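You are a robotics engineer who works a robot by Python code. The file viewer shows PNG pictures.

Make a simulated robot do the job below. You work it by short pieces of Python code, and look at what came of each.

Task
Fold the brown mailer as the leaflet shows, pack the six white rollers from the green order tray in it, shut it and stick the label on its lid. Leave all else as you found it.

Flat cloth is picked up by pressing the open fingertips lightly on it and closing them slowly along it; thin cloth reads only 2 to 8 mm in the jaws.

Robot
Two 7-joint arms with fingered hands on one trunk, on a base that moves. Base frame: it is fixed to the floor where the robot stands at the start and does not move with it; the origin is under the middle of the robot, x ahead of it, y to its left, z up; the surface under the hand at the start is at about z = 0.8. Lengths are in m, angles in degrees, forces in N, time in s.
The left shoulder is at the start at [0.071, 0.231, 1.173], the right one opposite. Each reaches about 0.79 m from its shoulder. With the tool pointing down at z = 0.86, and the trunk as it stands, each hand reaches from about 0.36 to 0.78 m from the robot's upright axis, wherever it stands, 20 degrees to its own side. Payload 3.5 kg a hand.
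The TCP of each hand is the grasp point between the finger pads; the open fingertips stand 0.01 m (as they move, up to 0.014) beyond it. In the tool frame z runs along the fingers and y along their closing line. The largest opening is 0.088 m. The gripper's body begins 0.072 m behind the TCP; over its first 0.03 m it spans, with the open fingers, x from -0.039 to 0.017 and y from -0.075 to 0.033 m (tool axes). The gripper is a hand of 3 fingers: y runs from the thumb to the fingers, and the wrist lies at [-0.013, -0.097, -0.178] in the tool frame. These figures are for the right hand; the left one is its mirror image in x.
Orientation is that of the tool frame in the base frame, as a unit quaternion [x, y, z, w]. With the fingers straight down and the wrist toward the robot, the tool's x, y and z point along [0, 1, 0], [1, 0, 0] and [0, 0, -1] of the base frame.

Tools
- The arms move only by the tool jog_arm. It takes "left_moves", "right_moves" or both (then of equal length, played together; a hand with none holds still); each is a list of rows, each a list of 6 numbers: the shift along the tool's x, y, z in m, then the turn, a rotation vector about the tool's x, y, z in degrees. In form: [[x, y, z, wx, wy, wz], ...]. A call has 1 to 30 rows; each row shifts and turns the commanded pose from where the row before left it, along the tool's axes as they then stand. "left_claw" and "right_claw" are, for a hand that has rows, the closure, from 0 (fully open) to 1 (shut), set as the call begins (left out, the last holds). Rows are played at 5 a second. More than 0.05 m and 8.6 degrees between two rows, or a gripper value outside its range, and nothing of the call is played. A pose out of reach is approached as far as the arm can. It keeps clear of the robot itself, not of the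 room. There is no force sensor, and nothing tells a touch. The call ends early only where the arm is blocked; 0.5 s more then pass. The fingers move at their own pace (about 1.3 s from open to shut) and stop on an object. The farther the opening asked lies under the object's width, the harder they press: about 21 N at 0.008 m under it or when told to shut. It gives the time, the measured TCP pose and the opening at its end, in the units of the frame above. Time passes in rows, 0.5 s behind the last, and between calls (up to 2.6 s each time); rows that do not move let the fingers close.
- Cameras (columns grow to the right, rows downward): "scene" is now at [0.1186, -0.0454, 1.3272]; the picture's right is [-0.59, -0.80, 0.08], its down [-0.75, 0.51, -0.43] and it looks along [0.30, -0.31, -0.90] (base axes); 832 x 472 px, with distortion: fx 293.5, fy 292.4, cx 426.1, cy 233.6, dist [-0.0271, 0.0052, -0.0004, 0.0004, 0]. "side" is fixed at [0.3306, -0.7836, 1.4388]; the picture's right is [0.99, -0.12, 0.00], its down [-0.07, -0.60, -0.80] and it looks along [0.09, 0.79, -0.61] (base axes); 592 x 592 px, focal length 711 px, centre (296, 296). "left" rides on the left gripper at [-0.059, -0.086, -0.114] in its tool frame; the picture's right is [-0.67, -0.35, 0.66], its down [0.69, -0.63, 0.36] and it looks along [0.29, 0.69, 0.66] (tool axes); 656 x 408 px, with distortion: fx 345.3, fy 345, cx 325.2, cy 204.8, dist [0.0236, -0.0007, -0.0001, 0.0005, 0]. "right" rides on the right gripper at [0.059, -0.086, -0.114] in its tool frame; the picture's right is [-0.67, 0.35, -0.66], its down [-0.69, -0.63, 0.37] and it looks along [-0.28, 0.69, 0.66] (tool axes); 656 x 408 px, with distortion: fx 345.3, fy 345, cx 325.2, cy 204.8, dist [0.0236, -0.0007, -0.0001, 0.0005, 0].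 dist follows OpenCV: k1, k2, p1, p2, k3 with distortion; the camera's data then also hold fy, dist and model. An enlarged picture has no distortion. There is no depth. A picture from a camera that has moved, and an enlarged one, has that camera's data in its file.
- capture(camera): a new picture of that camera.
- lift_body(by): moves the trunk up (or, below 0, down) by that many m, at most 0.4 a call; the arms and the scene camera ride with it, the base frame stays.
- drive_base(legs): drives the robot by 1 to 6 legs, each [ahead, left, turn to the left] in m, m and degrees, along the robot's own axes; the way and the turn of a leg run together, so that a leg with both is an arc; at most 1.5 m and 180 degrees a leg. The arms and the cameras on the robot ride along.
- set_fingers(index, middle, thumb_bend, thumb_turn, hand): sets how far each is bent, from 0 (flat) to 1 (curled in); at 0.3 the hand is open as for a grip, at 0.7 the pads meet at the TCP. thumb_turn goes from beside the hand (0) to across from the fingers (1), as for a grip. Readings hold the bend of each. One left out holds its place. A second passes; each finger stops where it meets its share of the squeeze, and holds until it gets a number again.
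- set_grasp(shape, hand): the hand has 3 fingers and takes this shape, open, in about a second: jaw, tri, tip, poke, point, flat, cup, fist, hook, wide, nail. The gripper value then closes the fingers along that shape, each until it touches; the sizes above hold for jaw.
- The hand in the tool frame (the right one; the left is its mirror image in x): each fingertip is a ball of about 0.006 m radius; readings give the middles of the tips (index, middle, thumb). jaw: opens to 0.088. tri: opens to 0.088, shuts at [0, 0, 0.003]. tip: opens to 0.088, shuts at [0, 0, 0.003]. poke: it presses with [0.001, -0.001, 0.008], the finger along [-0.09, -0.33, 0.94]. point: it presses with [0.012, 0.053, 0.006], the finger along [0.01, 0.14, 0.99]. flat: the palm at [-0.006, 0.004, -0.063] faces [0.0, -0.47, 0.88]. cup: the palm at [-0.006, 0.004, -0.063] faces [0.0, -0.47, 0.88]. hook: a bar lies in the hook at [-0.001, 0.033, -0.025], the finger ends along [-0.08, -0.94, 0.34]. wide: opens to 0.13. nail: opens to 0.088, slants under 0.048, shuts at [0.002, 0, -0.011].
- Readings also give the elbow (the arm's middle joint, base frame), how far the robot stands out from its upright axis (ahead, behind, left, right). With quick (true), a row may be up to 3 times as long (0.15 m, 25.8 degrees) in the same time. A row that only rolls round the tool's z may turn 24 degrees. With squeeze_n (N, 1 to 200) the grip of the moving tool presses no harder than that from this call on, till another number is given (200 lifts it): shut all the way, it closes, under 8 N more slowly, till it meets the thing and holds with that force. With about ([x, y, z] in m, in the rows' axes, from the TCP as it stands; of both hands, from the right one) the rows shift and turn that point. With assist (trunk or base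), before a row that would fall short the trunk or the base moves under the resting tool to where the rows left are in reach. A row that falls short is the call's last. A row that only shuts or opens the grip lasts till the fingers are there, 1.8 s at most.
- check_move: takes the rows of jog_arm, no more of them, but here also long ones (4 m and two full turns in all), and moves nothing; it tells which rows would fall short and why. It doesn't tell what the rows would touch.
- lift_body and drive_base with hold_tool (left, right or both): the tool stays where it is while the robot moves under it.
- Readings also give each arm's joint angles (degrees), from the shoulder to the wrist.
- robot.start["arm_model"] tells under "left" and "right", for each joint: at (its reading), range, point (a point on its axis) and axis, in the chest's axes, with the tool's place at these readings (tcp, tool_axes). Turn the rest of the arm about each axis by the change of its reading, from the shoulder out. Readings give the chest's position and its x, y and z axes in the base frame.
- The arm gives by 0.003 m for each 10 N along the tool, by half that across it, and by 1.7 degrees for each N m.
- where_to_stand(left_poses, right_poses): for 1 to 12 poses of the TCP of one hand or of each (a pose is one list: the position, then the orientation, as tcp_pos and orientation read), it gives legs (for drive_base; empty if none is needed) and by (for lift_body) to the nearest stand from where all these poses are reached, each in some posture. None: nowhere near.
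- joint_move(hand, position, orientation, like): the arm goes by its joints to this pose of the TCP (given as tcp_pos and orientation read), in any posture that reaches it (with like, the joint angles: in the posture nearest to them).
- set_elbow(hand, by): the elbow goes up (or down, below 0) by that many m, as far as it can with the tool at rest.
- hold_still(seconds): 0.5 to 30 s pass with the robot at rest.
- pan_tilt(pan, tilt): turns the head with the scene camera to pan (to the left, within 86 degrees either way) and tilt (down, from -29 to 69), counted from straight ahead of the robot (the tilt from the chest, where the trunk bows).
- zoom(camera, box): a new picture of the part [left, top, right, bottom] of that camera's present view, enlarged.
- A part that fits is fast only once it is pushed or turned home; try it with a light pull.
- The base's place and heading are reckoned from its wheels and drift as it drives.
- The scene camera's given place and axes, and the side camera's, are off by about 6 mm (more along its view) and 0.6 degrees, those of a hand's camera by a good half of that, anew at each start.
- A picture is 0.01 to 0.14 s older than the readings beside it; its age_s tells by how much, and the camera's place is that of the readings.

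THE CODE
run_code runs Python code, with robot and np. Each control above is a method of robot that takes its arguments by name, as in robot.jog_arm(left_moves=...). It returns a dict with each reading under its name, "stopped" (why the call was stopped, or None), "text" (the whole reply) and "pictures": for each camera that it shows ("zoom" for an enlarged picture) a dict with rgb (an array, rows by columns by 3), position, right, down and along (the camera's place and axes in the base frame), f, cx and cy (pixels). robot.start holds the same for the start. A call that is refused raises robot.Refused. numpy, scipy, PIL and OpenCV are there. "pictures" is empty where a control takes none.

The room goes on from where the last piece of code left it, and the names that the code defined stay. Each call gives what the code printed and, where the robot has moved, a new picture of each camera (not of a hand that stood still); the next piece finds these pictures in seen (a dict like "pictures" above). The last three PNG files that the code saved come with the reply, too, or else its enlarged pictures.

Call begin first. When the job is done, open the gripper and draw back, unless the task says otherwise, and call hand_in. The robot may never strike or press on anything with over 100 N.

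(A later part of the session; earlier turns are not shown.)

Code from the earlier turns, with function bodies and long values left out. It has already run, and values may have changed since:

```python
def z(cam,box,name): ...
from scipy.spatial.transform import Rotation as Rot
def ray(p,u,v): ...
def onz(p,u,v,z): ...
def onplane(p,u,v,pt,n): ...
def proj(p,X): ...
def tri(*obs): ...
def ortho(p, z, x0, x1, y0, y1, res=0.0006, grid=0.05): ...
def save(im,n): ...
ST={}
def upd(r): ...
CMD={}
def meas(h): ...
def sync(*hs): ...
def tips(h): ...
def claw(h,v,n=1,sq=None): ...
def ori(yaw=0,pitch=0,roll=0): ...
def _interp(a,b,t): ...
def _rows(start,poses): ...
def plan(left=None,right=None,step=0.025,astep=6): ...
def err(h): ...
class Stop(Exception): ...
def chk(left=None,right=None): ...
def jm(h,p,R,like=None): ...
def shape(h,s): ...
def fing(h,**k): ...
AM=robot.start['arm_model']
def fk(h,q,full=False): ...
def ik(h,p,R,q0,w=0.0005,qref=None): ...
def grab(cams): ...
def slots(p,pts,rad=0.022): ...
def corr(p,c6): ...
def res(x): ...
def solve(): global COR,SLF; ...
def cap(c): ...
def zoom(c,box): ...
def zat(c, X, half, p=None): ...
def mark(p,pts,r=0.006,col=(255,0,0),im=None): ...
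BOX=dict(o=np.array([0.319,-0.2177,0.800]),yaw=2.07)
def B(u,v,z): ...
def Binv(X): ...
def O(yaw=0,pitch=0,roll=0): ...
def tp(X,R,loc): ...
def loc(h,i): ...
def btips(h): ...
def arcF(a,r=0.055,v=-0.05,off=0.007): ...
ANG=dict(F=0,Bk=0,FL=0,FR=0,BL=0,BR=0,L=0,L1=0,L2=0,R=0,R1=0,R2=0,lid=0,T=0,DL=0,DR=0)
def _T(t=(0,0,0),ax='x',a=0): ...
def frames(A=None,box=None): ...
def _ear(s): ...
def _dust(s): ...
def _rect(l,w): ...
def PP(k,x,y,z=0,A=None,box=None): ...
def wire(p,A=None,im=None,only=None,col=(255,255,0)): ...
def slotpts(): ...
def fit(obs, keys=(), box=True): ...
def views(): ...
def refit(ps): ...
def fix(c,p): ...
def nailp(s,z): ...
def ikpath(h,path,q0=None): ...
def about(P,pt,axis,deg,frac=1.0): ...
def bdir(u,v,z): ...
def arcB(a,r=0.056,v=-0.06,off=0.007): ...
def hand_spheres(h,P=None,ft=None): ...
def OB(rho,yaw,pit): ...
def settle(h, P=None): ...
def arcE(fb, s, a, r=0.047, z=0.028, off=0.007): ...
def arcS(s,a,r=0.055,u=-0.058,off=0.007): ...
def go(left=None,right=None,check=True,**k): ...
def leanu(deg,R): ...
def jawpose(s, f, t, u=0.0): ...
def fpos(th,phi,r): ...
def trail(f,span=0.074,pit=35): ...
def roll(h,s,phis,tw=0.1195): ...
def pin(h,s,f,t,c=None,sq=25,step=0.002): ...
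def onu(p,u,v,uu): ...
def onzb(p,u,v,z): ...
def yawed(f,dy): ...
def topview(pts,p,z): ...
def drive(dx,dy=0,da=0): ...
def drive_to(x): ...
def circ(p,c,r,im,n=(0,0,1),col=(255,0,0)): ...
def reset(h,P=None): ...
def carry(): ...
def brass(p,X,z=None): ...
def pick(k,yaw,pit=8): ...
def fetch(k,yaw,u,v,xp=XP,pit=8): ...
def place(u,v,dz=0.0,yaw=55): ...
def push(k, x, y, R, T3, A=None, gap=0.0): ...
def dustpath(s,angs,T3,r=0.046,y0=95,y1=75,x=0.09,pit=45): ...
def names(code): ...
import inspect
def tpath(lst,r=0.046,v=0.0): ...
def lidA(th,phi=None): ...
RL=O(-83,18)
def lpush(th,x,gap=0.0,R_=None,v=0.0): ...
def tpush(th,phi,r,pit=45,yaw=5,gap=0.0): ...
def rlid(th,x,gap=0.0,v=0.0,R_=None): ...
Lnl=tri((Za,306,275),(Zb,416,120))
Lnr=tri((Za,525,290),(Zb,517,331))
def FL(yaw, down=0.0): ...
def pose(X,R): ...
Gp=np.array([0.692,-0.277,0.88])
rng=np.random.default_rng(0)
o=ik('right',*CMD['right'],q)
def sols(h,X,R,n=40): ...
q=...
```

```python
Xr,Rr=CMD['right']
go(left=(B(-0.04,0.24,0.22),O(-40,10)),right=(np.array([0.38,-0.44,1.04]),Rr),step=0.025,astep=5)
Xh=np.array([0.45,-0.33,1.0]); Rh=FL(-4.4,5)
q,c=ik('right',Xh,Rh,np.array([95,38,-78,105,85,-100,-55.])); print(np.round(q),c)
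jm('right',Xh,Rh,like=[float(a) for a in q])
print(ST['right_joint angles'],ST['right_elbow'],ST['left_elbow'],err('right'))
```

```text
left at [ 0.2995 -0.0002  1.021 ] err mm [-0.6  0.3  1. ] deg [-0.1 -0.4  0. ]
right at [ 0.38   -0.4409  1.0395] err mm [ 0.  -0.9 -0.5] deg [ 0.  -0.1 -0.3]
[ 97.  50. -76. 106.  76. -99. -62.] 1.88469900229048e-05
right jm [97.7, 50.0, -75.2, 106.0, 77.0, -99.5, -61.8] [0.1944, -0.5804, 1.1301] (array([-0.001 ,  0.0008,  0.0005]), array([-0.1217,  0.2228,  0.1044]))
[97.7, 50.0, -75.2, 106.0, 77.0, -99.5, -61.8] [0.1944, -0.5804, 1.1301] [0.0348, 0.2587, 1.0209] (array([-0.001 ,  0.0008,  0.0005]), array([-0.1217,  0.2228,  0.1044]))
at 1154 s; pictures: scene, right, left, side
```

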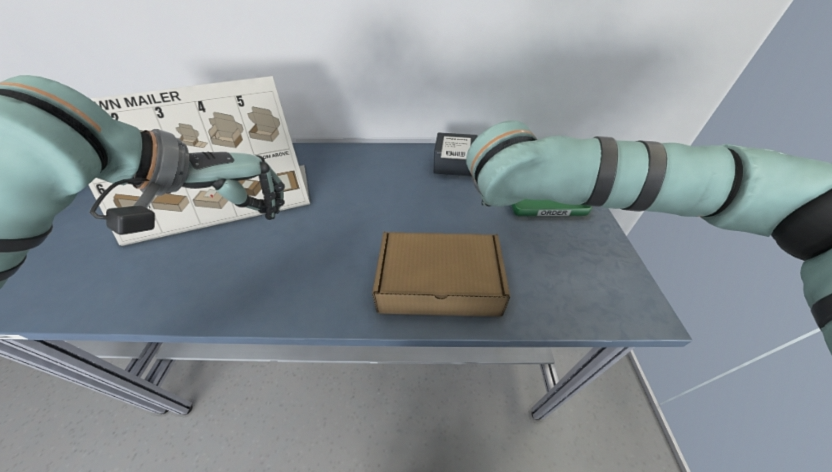

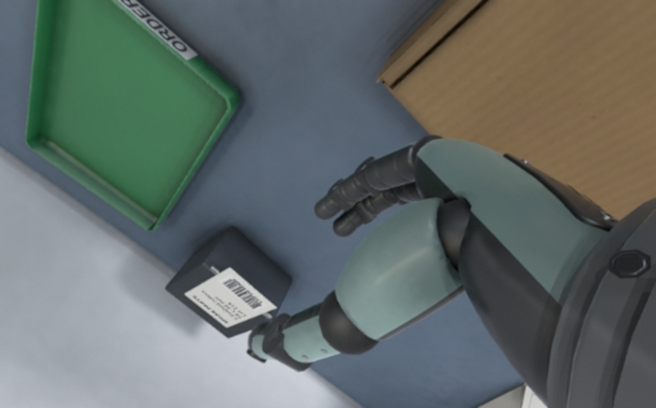

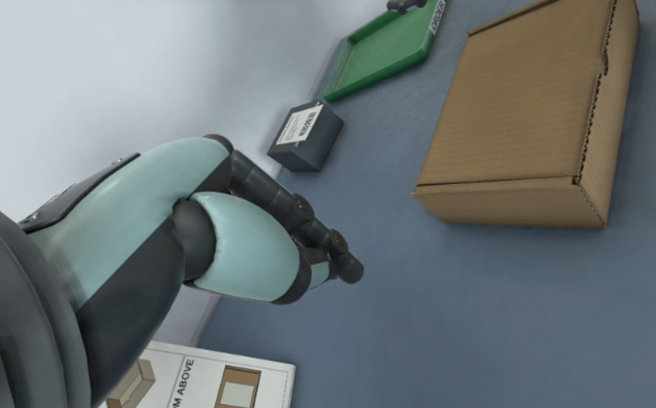

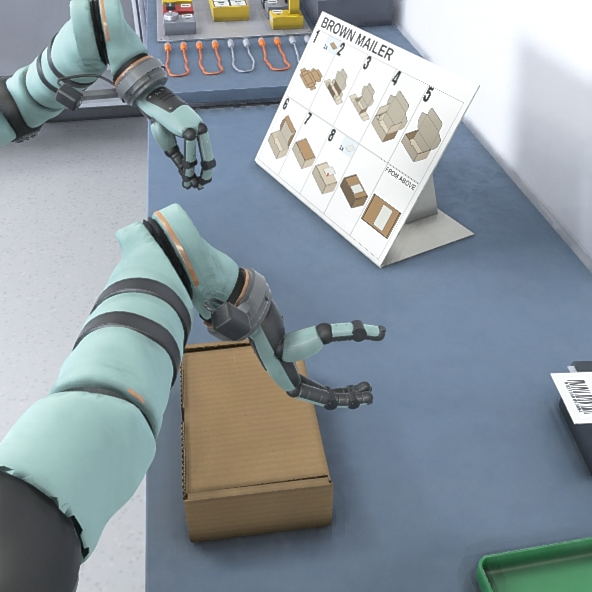

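```python
drive(0.135,0,0)
print(CMD['right'][0],ST['robot x, y, heading'])
Pa=cap('right')
go(right=(np.array([0.625,-0.272,0.90]),FL(-4.4,0)),step=0.02,astep=4,rc=0.55)
print(ST['right_joint angles'],ST['right_elbow'])
Pb=cap('right')
for P_ in (Pa,Pb):
    print([np.round(proj(P_,X_)).tolist() for X_ in [Lnl[0],Lnr[0],np.array([0.797,-0.247,0.88]),np.array([0.791,-0.322,0.88])]])
save(Pa['rgb'],'pa.png')
```

```text
base [-0.0518, -0.2348, 1.7]
[ 0.5868 -0.3259  0.9991] [-0.0518, -0.2348, 1.7]
right at [ 0.6275 -0.2719  0.901 ] err mm [2.5 0.1 1. ] deg [ 0.2  0.1 -0.2]
[89.8, 33.8, -81.0, 87.8, 55.3, -89.5, -60.6] [0.3494, -0.5104, 1.0594]
[[[357.0, 268.0]], [[302.0, 213.0]], [[284.0, 299.0]], [[234.0, 256.0]]]
[[[309.0, 301.0]], [[218.0, 219.0]], [[225.0, 326.0]], [[151.0, 269.0]]]
at 1159 s; pictures: scene, right, left, side, pa.png
```

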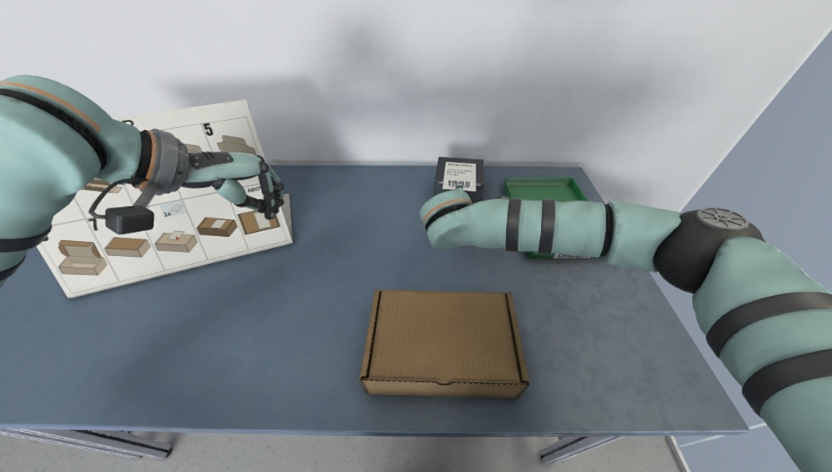

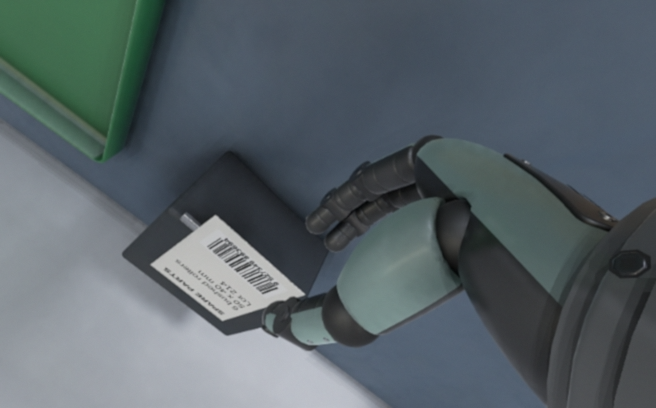

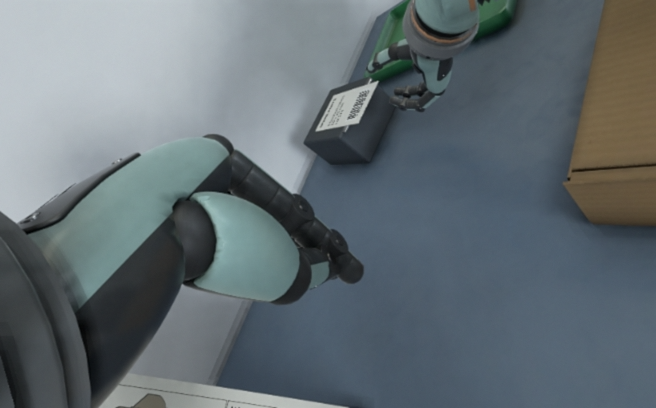

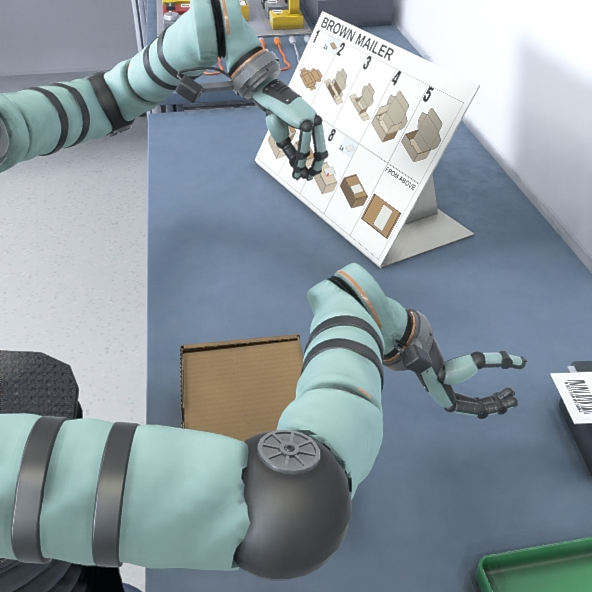

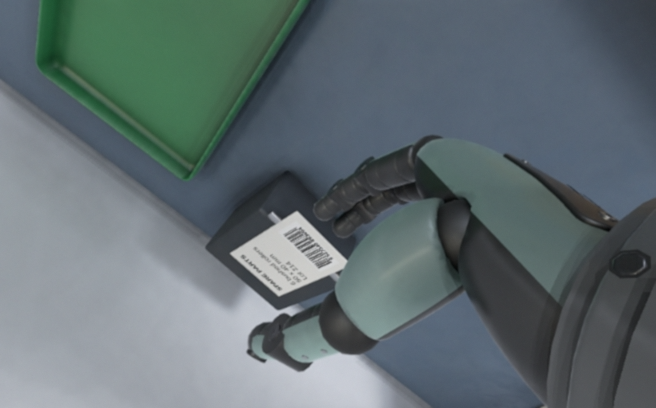

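```python
Zr=zoom('right',[110,190,340,345]); Zl=zoom('left',[295,65,425,150]); Zs=zoom('scene',[425,150,495,200])
save(Zr['rgb'],'zr.png'); save(Zl['rgb'],'zl.png'); save(Zs['rgb'],'zs.png')
```

```text
at 1159 s; pictures: zr.png, zl.png, zs.png
```

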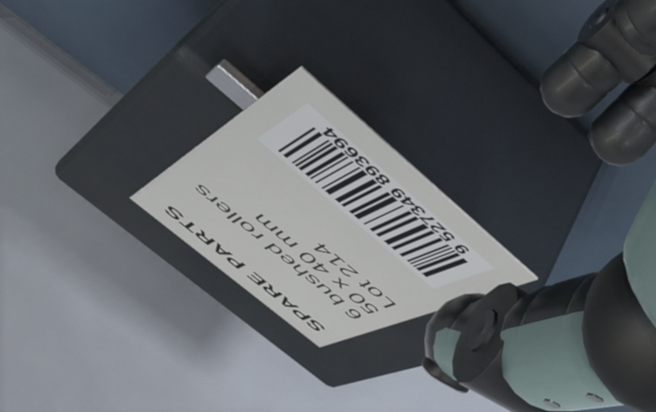

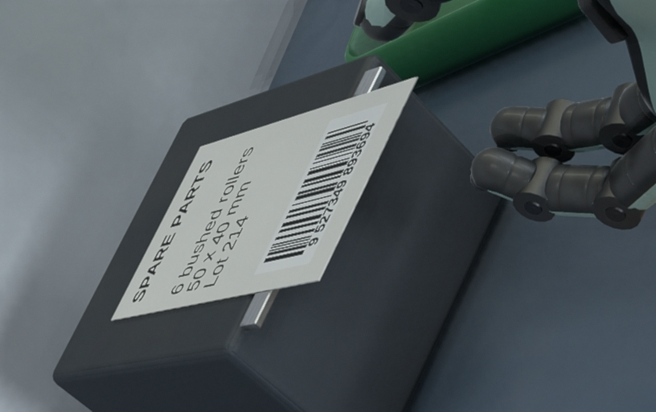

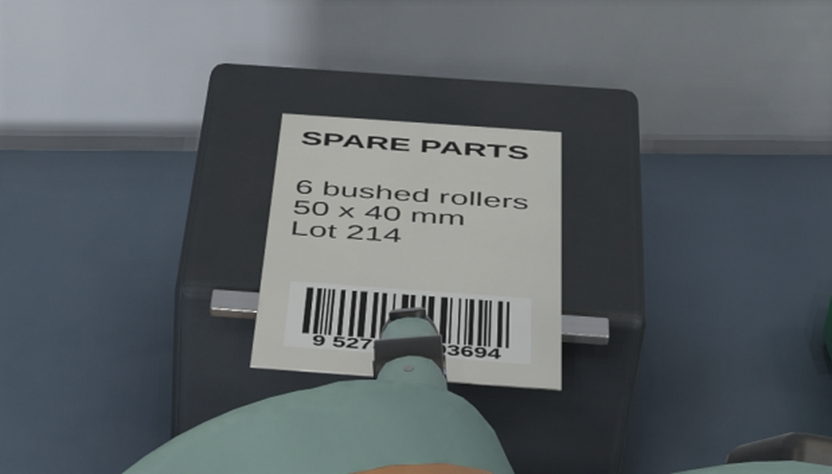

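```python
C={}
C['nl']=tri((Zr,538,279),(Zl,321,281),(Zs,250,368))
C['nr']=tri((Zr,302,66),(Zl,417,77),(Zs,561,390))
C['fl']=tri((Zr,319,346),(Zl,112,320),(Zs,283,113))
C['fr']=tri((Zr,130,197),(Zl,200,146),(Zs,561,131))
C['bar_r_front']=tri((Zr,220,64),(Zl,382,67),(Zs,609,337))
for k,v in C.items(): print(k,v)
nl,nr,fl_,fr_=[C[k][0] for k in ['nl','nr','fl','fr']]
ax=((fl_-nl)+(fr_-nr))/2; print(np.linalg.norm(ax),np.degrees(np.arctan2(ax[1],ax[0])),np.linalg.norm(nl-nr))
```

```text
nl (array([ 0.6899, -0.2403,  0.8749]), [0.0002, 0.0004, 0.0005])
nr (array([ 0.6836, -0.3158,  0.8754]), [0.0005, 0.001, 0.0005])
fl (array([ 0.804 , -0.2497,  0.8754]), [0.0007, 0.0008, 0.0005])
fr (array([ 0.7973, -0.325 ,  0.8759]), [0.0011, 0.0012, 0.0003])
bar_r_front (array([ 0.7068, -0.3295,  0.8743]), [0.0007, 0.0009, 0.0003])
0.11426882567449477 -4.646266531547809 0.07570488453068094
at 1159 s; pictures: none, as the robot has not moved
```

```python
LY=-4.65; la=np.array([np.cos(np.radians(LY)),np.sin(np.radians(LY)),0]); lb=np.array([-la[1],la[0],0])
LE=(nl+nr)/2; LE[2]=0.8753
RG=FL(LY,0)
go(right=(LE-0.035*la,RG),step=0.008,rc=0.7)
go(right=(LE+0.008*la,RG),step=0.005)
T_=np.array(tips('right')); print(np.round((T_-LE)@np.array([la,lb,[0,0,1]]).T*1000,1),err('right'))
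Zl=zoom('left',[295,65,425,150]); Zs=zoom('side',[500,330,592,440])
save(Zl['rgb'],'zl.png'); save(Zs['rgb'],'zs.png')
```

```text
right at [ 0.653  -0.2749  0.877 ] err mm [1.1 0.3 1.7] deg [ 0.1  0.1 -0.1]
right at [ 0.6954 -0.279   0.8771] err mm [ 0.7 -0.3  1.8] deg [ 0.   0.  -0.1]
[[ 12.   -4.7 -17.7]
 [ 11.7   9.6 -17.6]
 [ 11.5  -0.5  21.4]] (array([ 0.0007, -0.0003,  0.0018]), array([ 0.    ,  0.    , -0.0503]))
at 1162 s; pictures: scene, right, side, zl.png, zs.png
```

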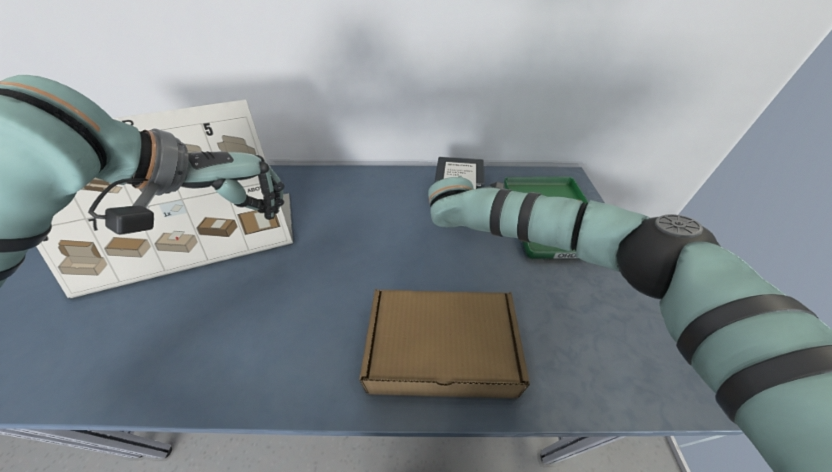

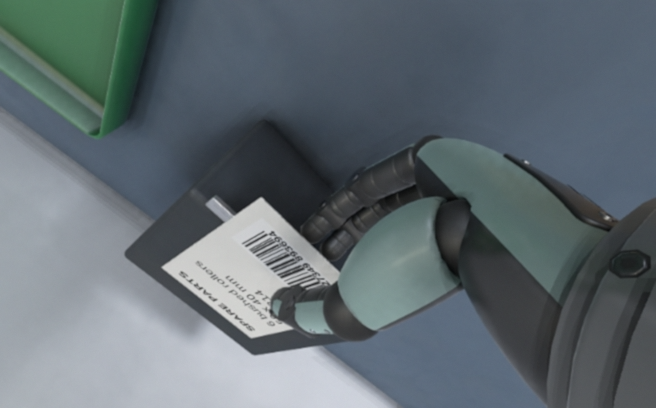

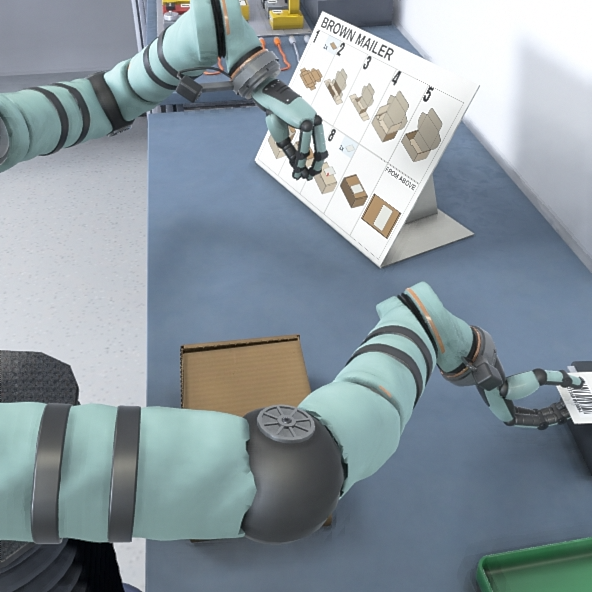

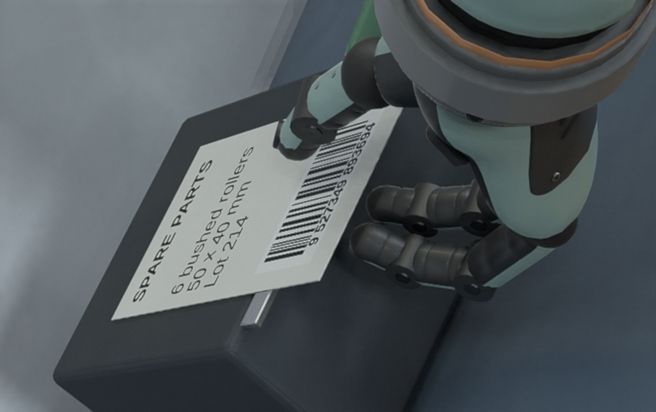

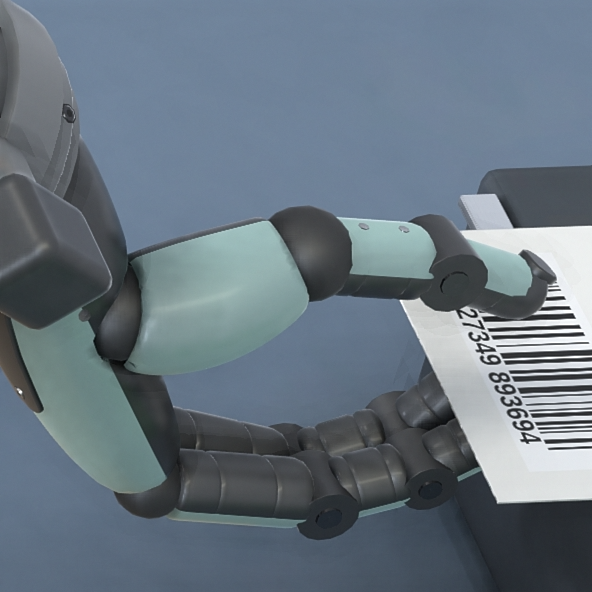

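```python
go(right=(LE+0.008*la+np.array([0,0,-0.0017]),RG),step=0.003)
claw('right',0.86,sq=12)
T_=np.array(tips('right')); print(np.round((T_-LE)@np.array([la,lb,[0,0,1]]).T*1000,1),err('right'))
claw('right',1.0,sq=12)
T_=np.array(tips('right')); print(np.round((T_-LE)@np.array([la,lb,[0,0,1]]).T*1000,1),err('right'),ST['right_grip_width'])
Zl=zoom('left',[295,65,425,150]); Zs=zoom('side',[500,330,592,440]); Zr=zoom('right',[130,170,380,370])
save(Zl['rgb'],'zl.png'); save(Zs['rgb'],'zs.png'); save(Zr['rgb'],'zr.png')
```

```text
right at [ 0.6971 -0.2793  0.875 ] err mm [ 2.4 -0.6  1.4] deg [0.1 0.1 0.1]
[[ 12.8  -5.7 -11.3]
 [ 13.7   8.9 -11.9]
 [ 12.   -0.4  11.2]] (array([ 0.0023, -0.0005,  0.0016]), array([0.1192, 0.1099, 0.1787]))
[[13.7 -4.  -1.4]
 [13.7  8.8 -2.8]
 [12.9 -0.5  7.7]] (array([ 0.0024, -0.0005,  0.0016]), array([ 0.1192,  0.1099, -0.0503])) 0.0001
at 1165 s; pictures: scene, right, side, zl.png, zs.png, zr.png
```

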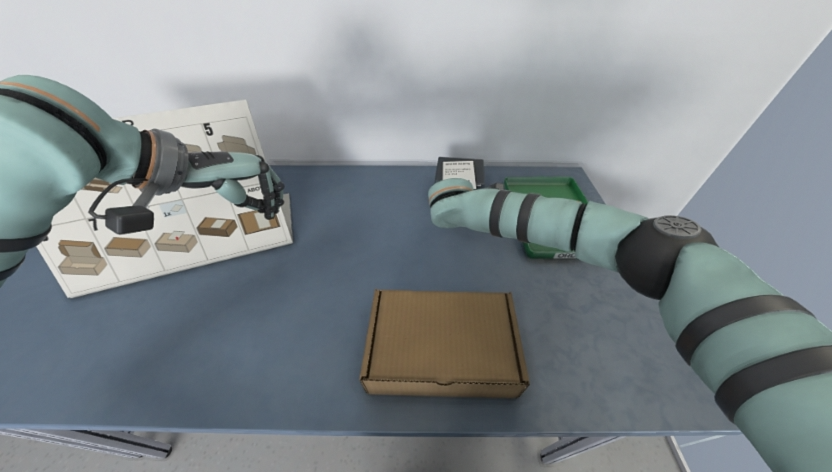

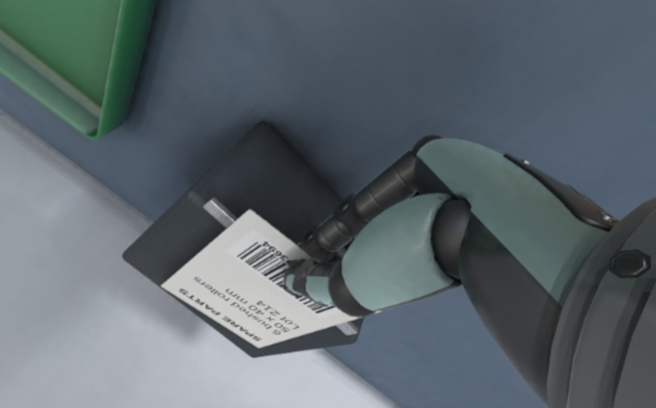

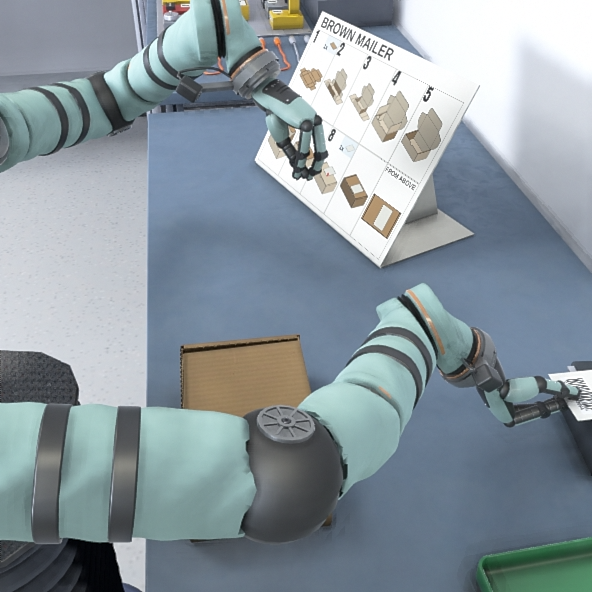

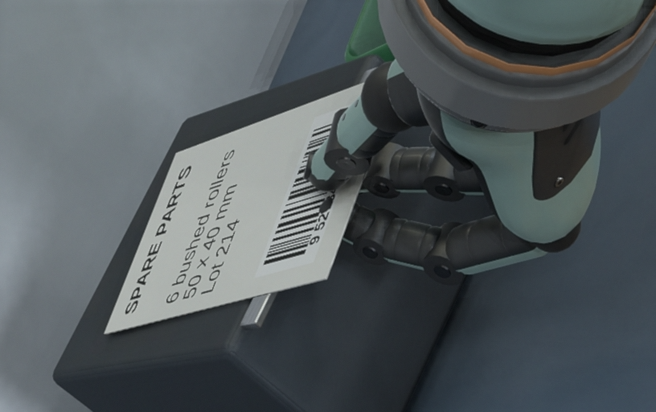

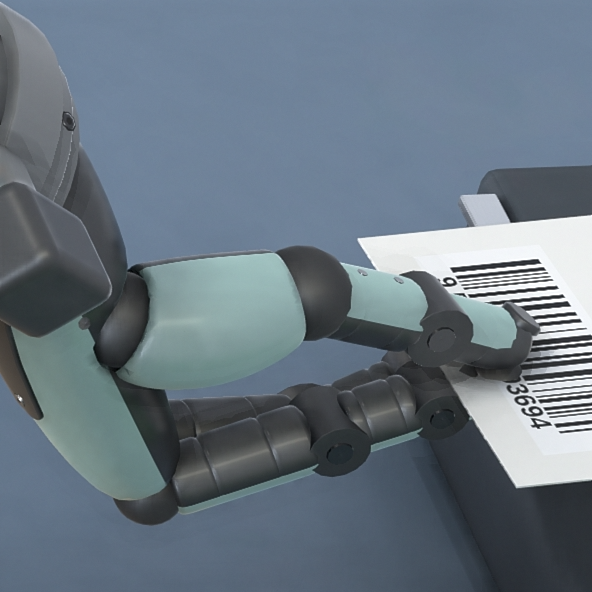

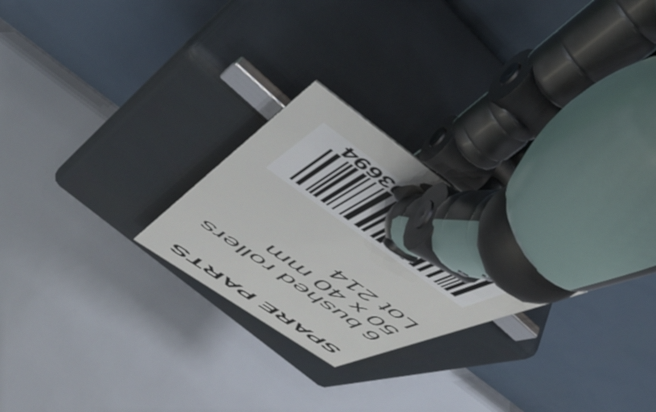

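```python
Xr,Rr=CMD['right']
go(right=(Xr-0.01*la+np.array([0,0,0.012]),Rr),step=0.003)
go(right=(Xr-0.06*la+np.array([0,0,0.035]),Rr),step=0.006)
go(right=(np.array([0.56,-0.265,0.95]),FL(-2,5)),step=0.01,astep=2)
print(err('right'),ST['right_joint angles'],ST['right_elbow'])
Xm,Rm=meas('right'); cen=Xm+Rm.apply([0,0,0.045])
Zl=zat('left',cen,0.09) if False else None
for c in ['left','side','right','scene']:
    p=cap(c); print(c,np.round(proj(p,cen)))
```

```text
right at [ 0.6858 -0.2776  0.8865] err mm [1.  0.3 0.9] deg [ 0.1  0.1 -0.1]
right at [ 0.6355 -0.2763  0.9094] err mm [ 0.6 -2.5  0.8] deg [0.1 0.1 0.1]
right at [ 0.5596 -0.2666  0.9526] err mm [-0.4 -1.6  2.6] deg [-0.  -0.1 -0.4]
(array([-0.0004, -0.0016,  0.0026]), array([-0.0474, -0.1246, -0.3505])) [95.5, 39.8, -78.3, 105.4, 72.2, -103.4, -53.0] [0.3466, -0.5287, 1.0963]
left [[375.  51.]]
side [[501. 352.]]
right [[258. 287.]]
scene [[459. 184.]]
at 1171 s; pictures: scene, right, side
```

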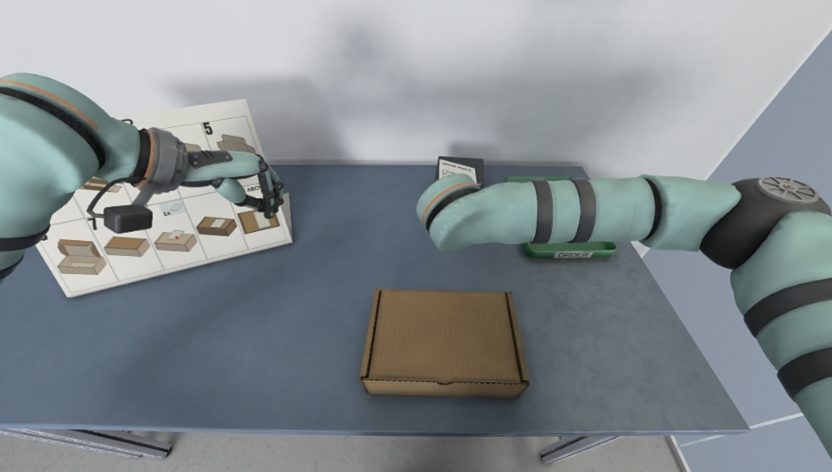

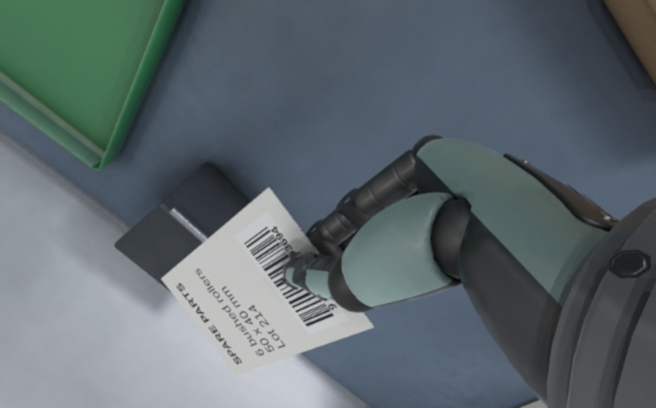

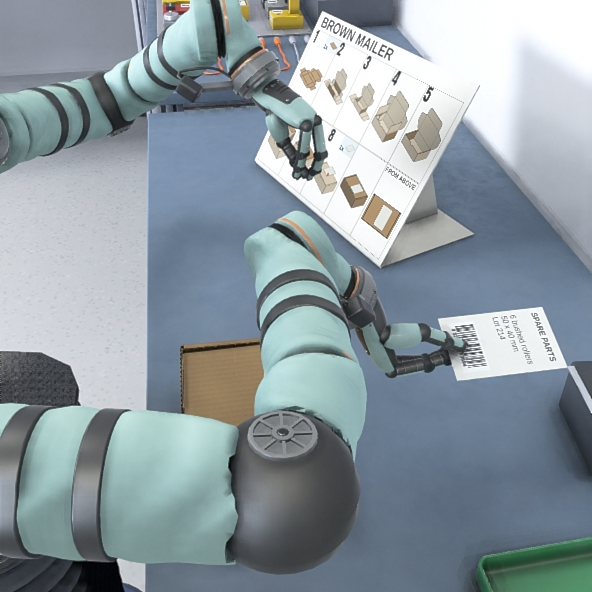

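```python
drive(-0.135,0,0)
print(CMD['right'][0],ST['robot x, y, heading'])
Xm,Rm=meas('right'); cen=Xm+Rm.apply([0,0,0.045])
Zr=zoom('right',[110,170,450,390]); 
ps=proj(cap('side'),cen).ravel(); Zs=zoom('side',[ps[0]-85,ps[1]-85,ps[0]+85,ps[1]+85])
pl=proj(cap('left'),cen).ravel(); print(pl)
Zl=zoom('left',[max(0,pl[0]-110),max(0,pl[1]-68),pl[0]+110,max(0,pl[1]-68)+136])
save(Zr['rgb'],'zr.png'); save(Zs['rgb'],'zs.png'); save(Zl['rgb'],'zl.png')
```

```text
base [-0.1797, -0.2365, 1.8]
[ 0.4284 -0.27    0.9524] [-0.1797, -0.2365, 1.8]
[375.4382  51.6737]
at 1174 s; pictures: scene, right, left, side, zr.png, zs.png, zl.png
```

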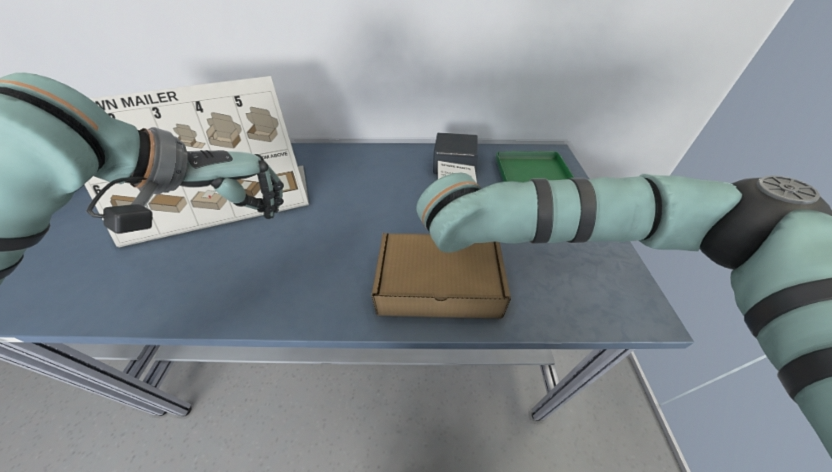

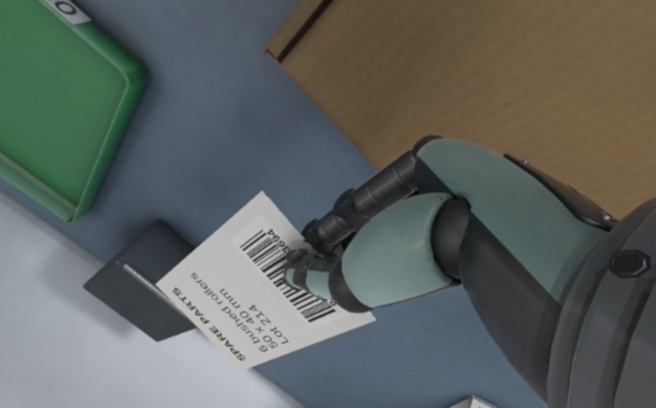

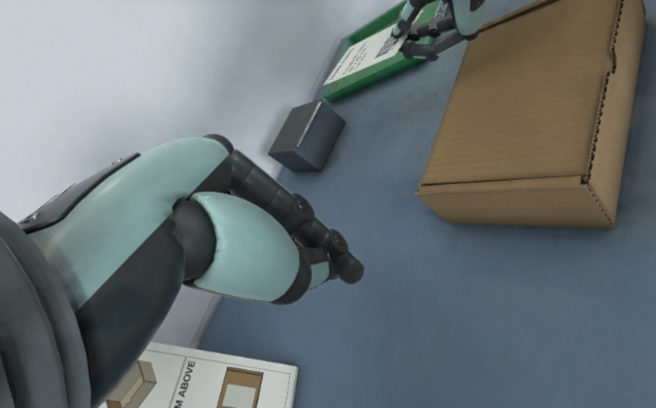

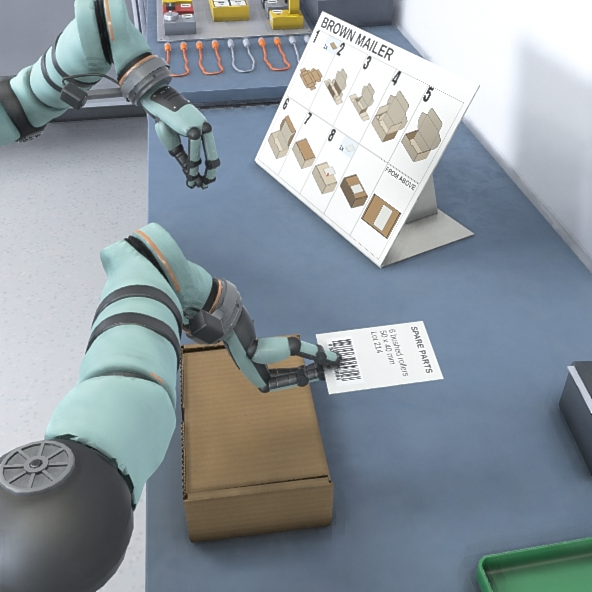

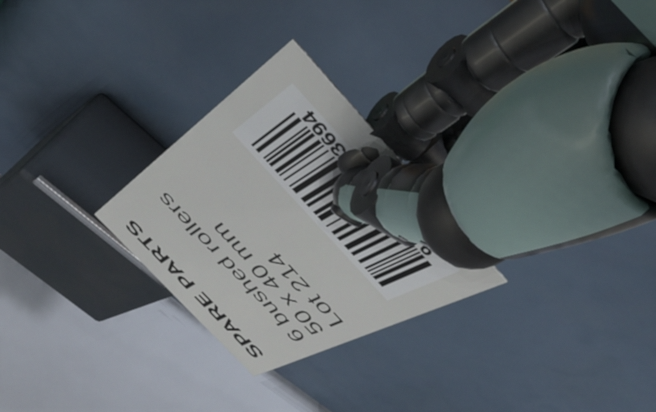

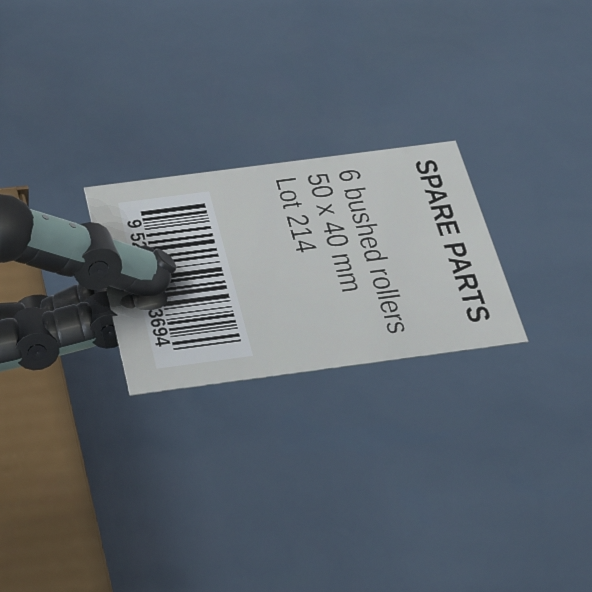

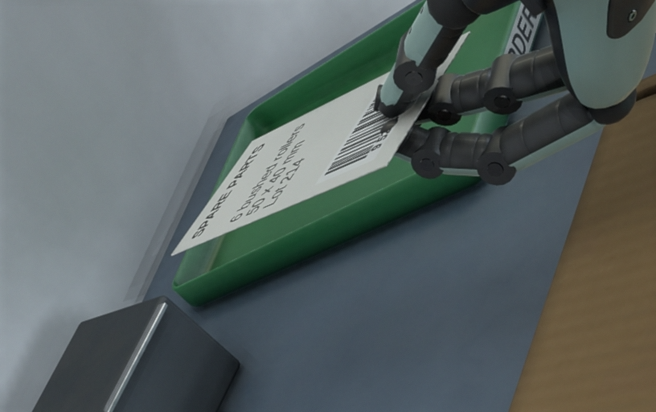

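```python
from scipy.optimize import least_squares
LC={'nl':(-.057,.0378),'nr':(-.057,-.0378),'fl':(.057,.0378),'fr':(.057,-.0378)}
def labfit(obs,X0_,R0_):
    def f(x):
        R_=Rot.from_rotvec(x[3:])*R0_
        return np.concatenate([(proj(p,X0_+x[:3]+R_.apply([*LC[k],0])).ravel()-[u,v])/p['f']*np.linalg.norm(np.array(p['position'])-X0_)*1000 for p,k,u,v in obs])
    s=least_squares(f,np.zeros(6)); print('res mm',np.round(s.fun,1))
    return X0_+s.x[:3],Rot.from_rotvec(s.x[3:])*R0_
oR=[(Zr,'nr',294,39),(Zr,'fr',95,213),(Zr,'fl',254,374),(Zr,'nl',508,281)]
oL=[(Zl,'nl',385,166),(Zl,'fl',171,255),(Zl,'fr',252,141),(Zl,'nr',469,32)]
oS=[(Zs,'nl',84,187),(Zs,'fl',456,141),(Zs,'fr',529,342),(Zs,'nr',130,395)]
for nm,o in [('R',oR),('RL',oR+oL),('S',oS),('all',oR+oL+oS)]:
    Xl_,Rl_=labfit(o,cen,Rot.identity())
    print(nm,np.round(Xl_,4),'ypr',np.round(Rl_.as_euler('ZYX',degrees=True),1),'in tool',np.round(Rm.inv().apply(Xl_-Xm),4))
print(np.round(np.array([loc('right',i) for i in range(3)]),4))
Z1=zoom('scene',[355,220,530,330]); Z3=zoom('left',[400,0,656,240])
save(Z1['rgb'],'z1.png'); save(Z3['rgb'],'z3.png')
ANG['lid']=180-ANG['Bk']+0.8; ANG['T']=90
for nm,pt in [('Ftl',('F',.0665,-.111)),('Ftr',('F',.0665,.111)),('Bktl',('Bk',.068,.111)),('Bktr',('Bk',.068,-.111)),('Fbl',('F',0,-.111)),('Fbr',('F',0,.111)),('Bkbl',('Bk',0,.111))]:
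    print(nm,np.round(proj(Z1,PP(*pt))),np.round(proj(Z3,PP(*pt))))
```

```text
res mm [-0.  0. -0. -0.  0.  0.  0. -0.]
R [ 0.4757 -0.2698  0.9548] ypr [ 0.6 -2.2  8.9] in tool [-0.0018 -0.0066  0.0468]
res mm [ 0.1  0.9  0.   0.3 -0.4  0.2 -0.8  0.2  0.7  0.1  0.2  0.2  0.2  0.2  0.7 -0.1]
RL [ 0.4771 -0.2693  0.9543] ypr [ 0.4 -2.4  9. ] in tool [-0.0024 -0.0062  0.0483]
res mm [-0.  0.  0. -0. -0.  0.  0. -0.]
S [ 0.4749 -0.2666  0.9568] ypr [ 1.4 -1.9  9.7] in tool [-0.005  -0.0085  0.0458]
res mm [ 1.3  1.9  0.7  1.8  0.9  1.8  1.3  1.7  1.1 -0.8 -0.4 -0.  -0.4 -0.2  0.9 -1.2  1.1  2.1  1.5  2.   0.8  1.7  0.4  1.5]
all [ 0.4756 -0.2681  0.9556] ypr [ 0.7 -2.5  8.9] in tool [-0.0035 -0.0074  0.0466]
[[ 0.0059  0.0033  0.0037]
 [-0.0098  0.0016  0.0025]
 [ 0.001  -0.005   0.0013]]
Ftl [[120. 323.]] [[548. 313.]]
Ftr [[695. 335.]] [[608. -59.]]
Bktl [[164.  58.]] [[257. 329.]]
Bktr [[642.  66.]] [[347.  53.]]
Fbl [[139. 409.]] [[594. 386.]]
Fbr [[663. 420.]] [[639.  37.]]
Bkbl [[178. 149.]] [[314. 380.]]
at 1174 s; pictures: z1.png, z3.png
```

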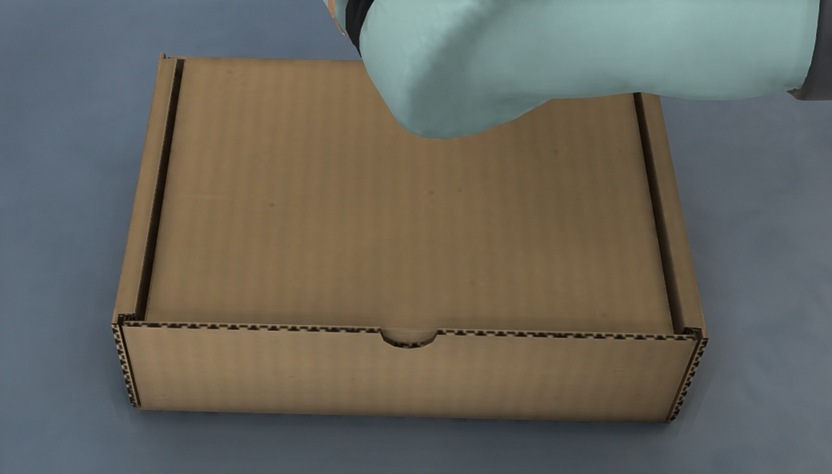

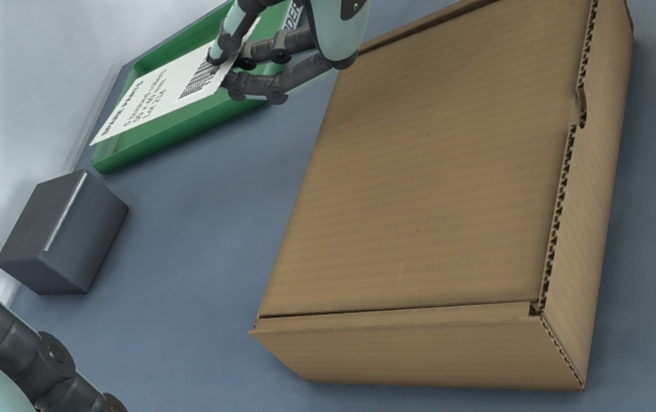

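```python
obs=[(Z1,119,323,'F',.0665,-.111),(Z1,700,337,'F',.0665,.111),(Z1,162,55,'Bk',.068,.111),(Z1,136,408,'F',0,-.111),(Z1,668,421,'F',0,.111),(Z3,541,314,'F',.0665,-.111),(Z3,251,331,'Bk',.068,.111),(Z3,582,388,'F',0,-.111)]
fit(obs,['F'])
Xl_,Rl_=labfit(oR+oL,cen,Rot.identity())
LT_=(Rm.inv().apply(Xl_-Xm),Rm.inv()*Rl_)
VT=-0.0193; ZL=0.0705
def labpose(al,h,du=0,dv=0,dyaw=0):
    R_=Rot.from_euler('z',BOX['yaw']+dyaw,degrees=True)*Rot.from_euler('y',al,degrees=True)
    far=B(0.057+du,VT+dv,ZL+h)
    return far-R_.apply([0.057,0,0]),R_
def handfor(lp):
    Rh_=lp[1]*LT_[1].inv()
    return lp[0]-Rh_.apply(LT_[0]),Rh_
w=[handfor(labpose(8,0.06)),handfor(labpose(14,0.015))]
for X_,R_ in w: print(np.round(Binv(X_),4),np.round(R_.as_matrix().T,2))
print(chk(right=w+[handfor(labpose(14,0))]))
go(right=w,step=0.01,astep=2.5)
print(err('right'),ST['right_joint angles'],ST['right_elbow'],btips('right'))
wl=[(B(0.03,0.16,0.19),RL),(B(0.05,0.10,0.15),RL)]
go(left=wl,step=0.02,astep=5)
```

```text
box [ 0.3457 -0.2398  0.8   ] 0.37 {'F': np.float64(89.1)} res mm [-0.2 -1.2 -2.7 -0.5  2.  -0.8  1.3 -2.3 -3.  -1.4  1.3  0.4  1.6 -2.   2.2 -0.6]
res mm [ 0.1  0.9  0.   0.3 -0.4  0.2 -0.8  0.2  0.7  0.1  0.2  0.2  0.2  0.2  0.7 -0.1]
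[-0.0477 -0.0196  0.1454] [[-0.01 -0.99  0.16]
 [-0.27 -0.16 -0.95]
 [ 0.96 -0.06 -0.26]]
[-0.0455 -0.0196  0.1113] [[ 0.   -0.99  0.17]
 [-0.36 -0.16 -0.92]
 [ 0.93 -0.06 -0.36]]
every row is in reach
right fingertips at the last pose, as now bent (base frame): [[0.302, -0.266, 0.892], [0.302, -0.25, 0.891], [0.303, -0.26, 0.9]]
right at [ 0.3003 -0.2594  0.9096] err mm [-0.   0.3 -1.7] deg [ 0.3 -0.1  0.2]
(array([-0.    ,  0.0003, -0.0017]), array([ 0.2832, -0.1497,  0.2115])) [102.5, 35.1, -84.7, 119.0, 101.0, -118.3, -34.5] [0.219, -0.4972, 1.1217] [[-44.1, -23.7, 106.7], [-41.7, -11.1, 104.7], [-42.5, -19.4, 113.9]]
left at [ 0.3931 -0.1405  0.9491] err mm [-2.  -1.  -0.9] deg [-0.3 -0.2 -0.1]
at 1181 s; pictures: scene, right, left, side
```

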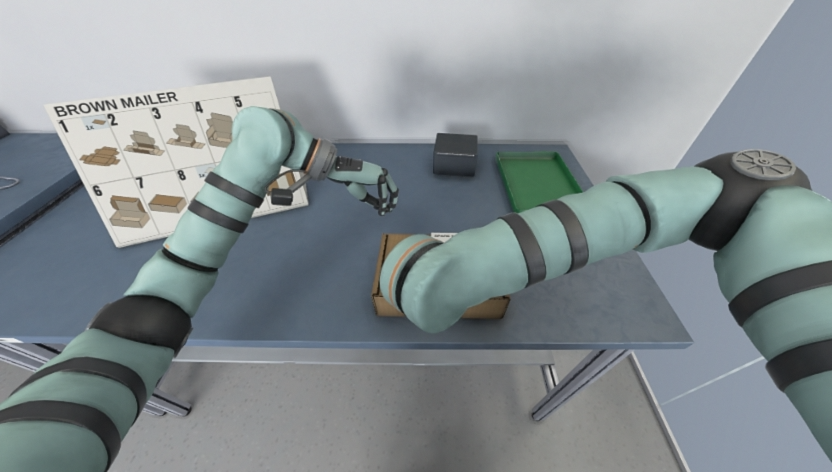

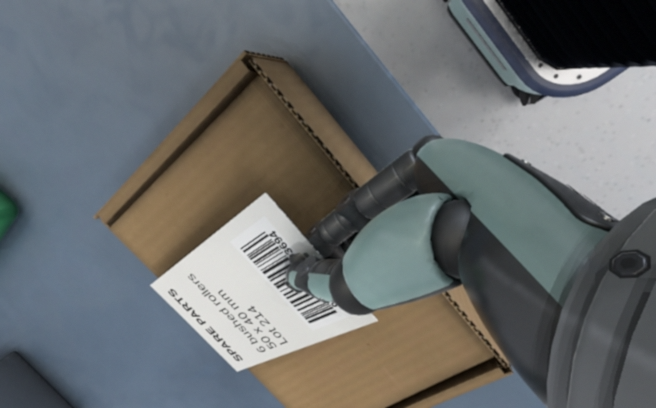

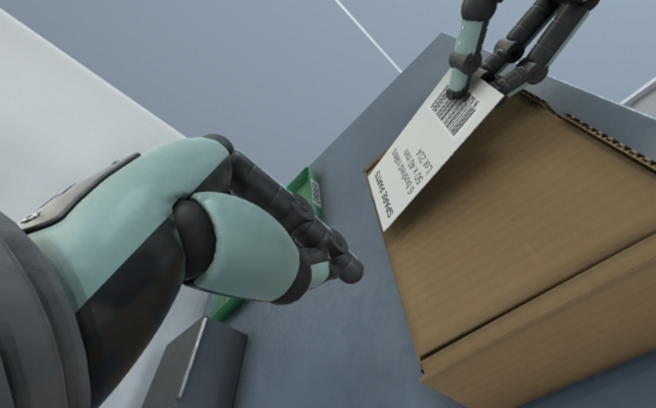

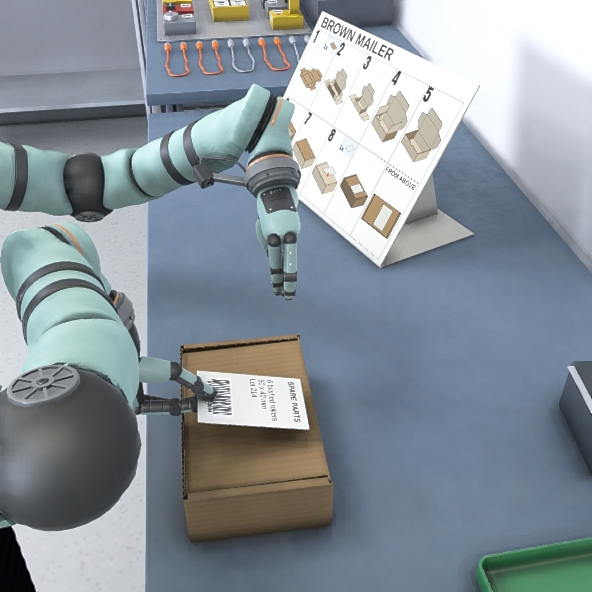

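```python
Zr=cap('right'); Zr1=zoom('right',[70,30,400,237]); Zr2=zoom('right',[130,170,520,408]); Zs=zoom('side',[160,325,345,510])
save(Zr1['rgb'],'zr1.png'); save(Zr2['rgb'],'zr2.png'); save(Zs['rgb'],'zs.png')
```

```text
at 1181 s; pictures: zr1.png, zr2.png, zs.png
```

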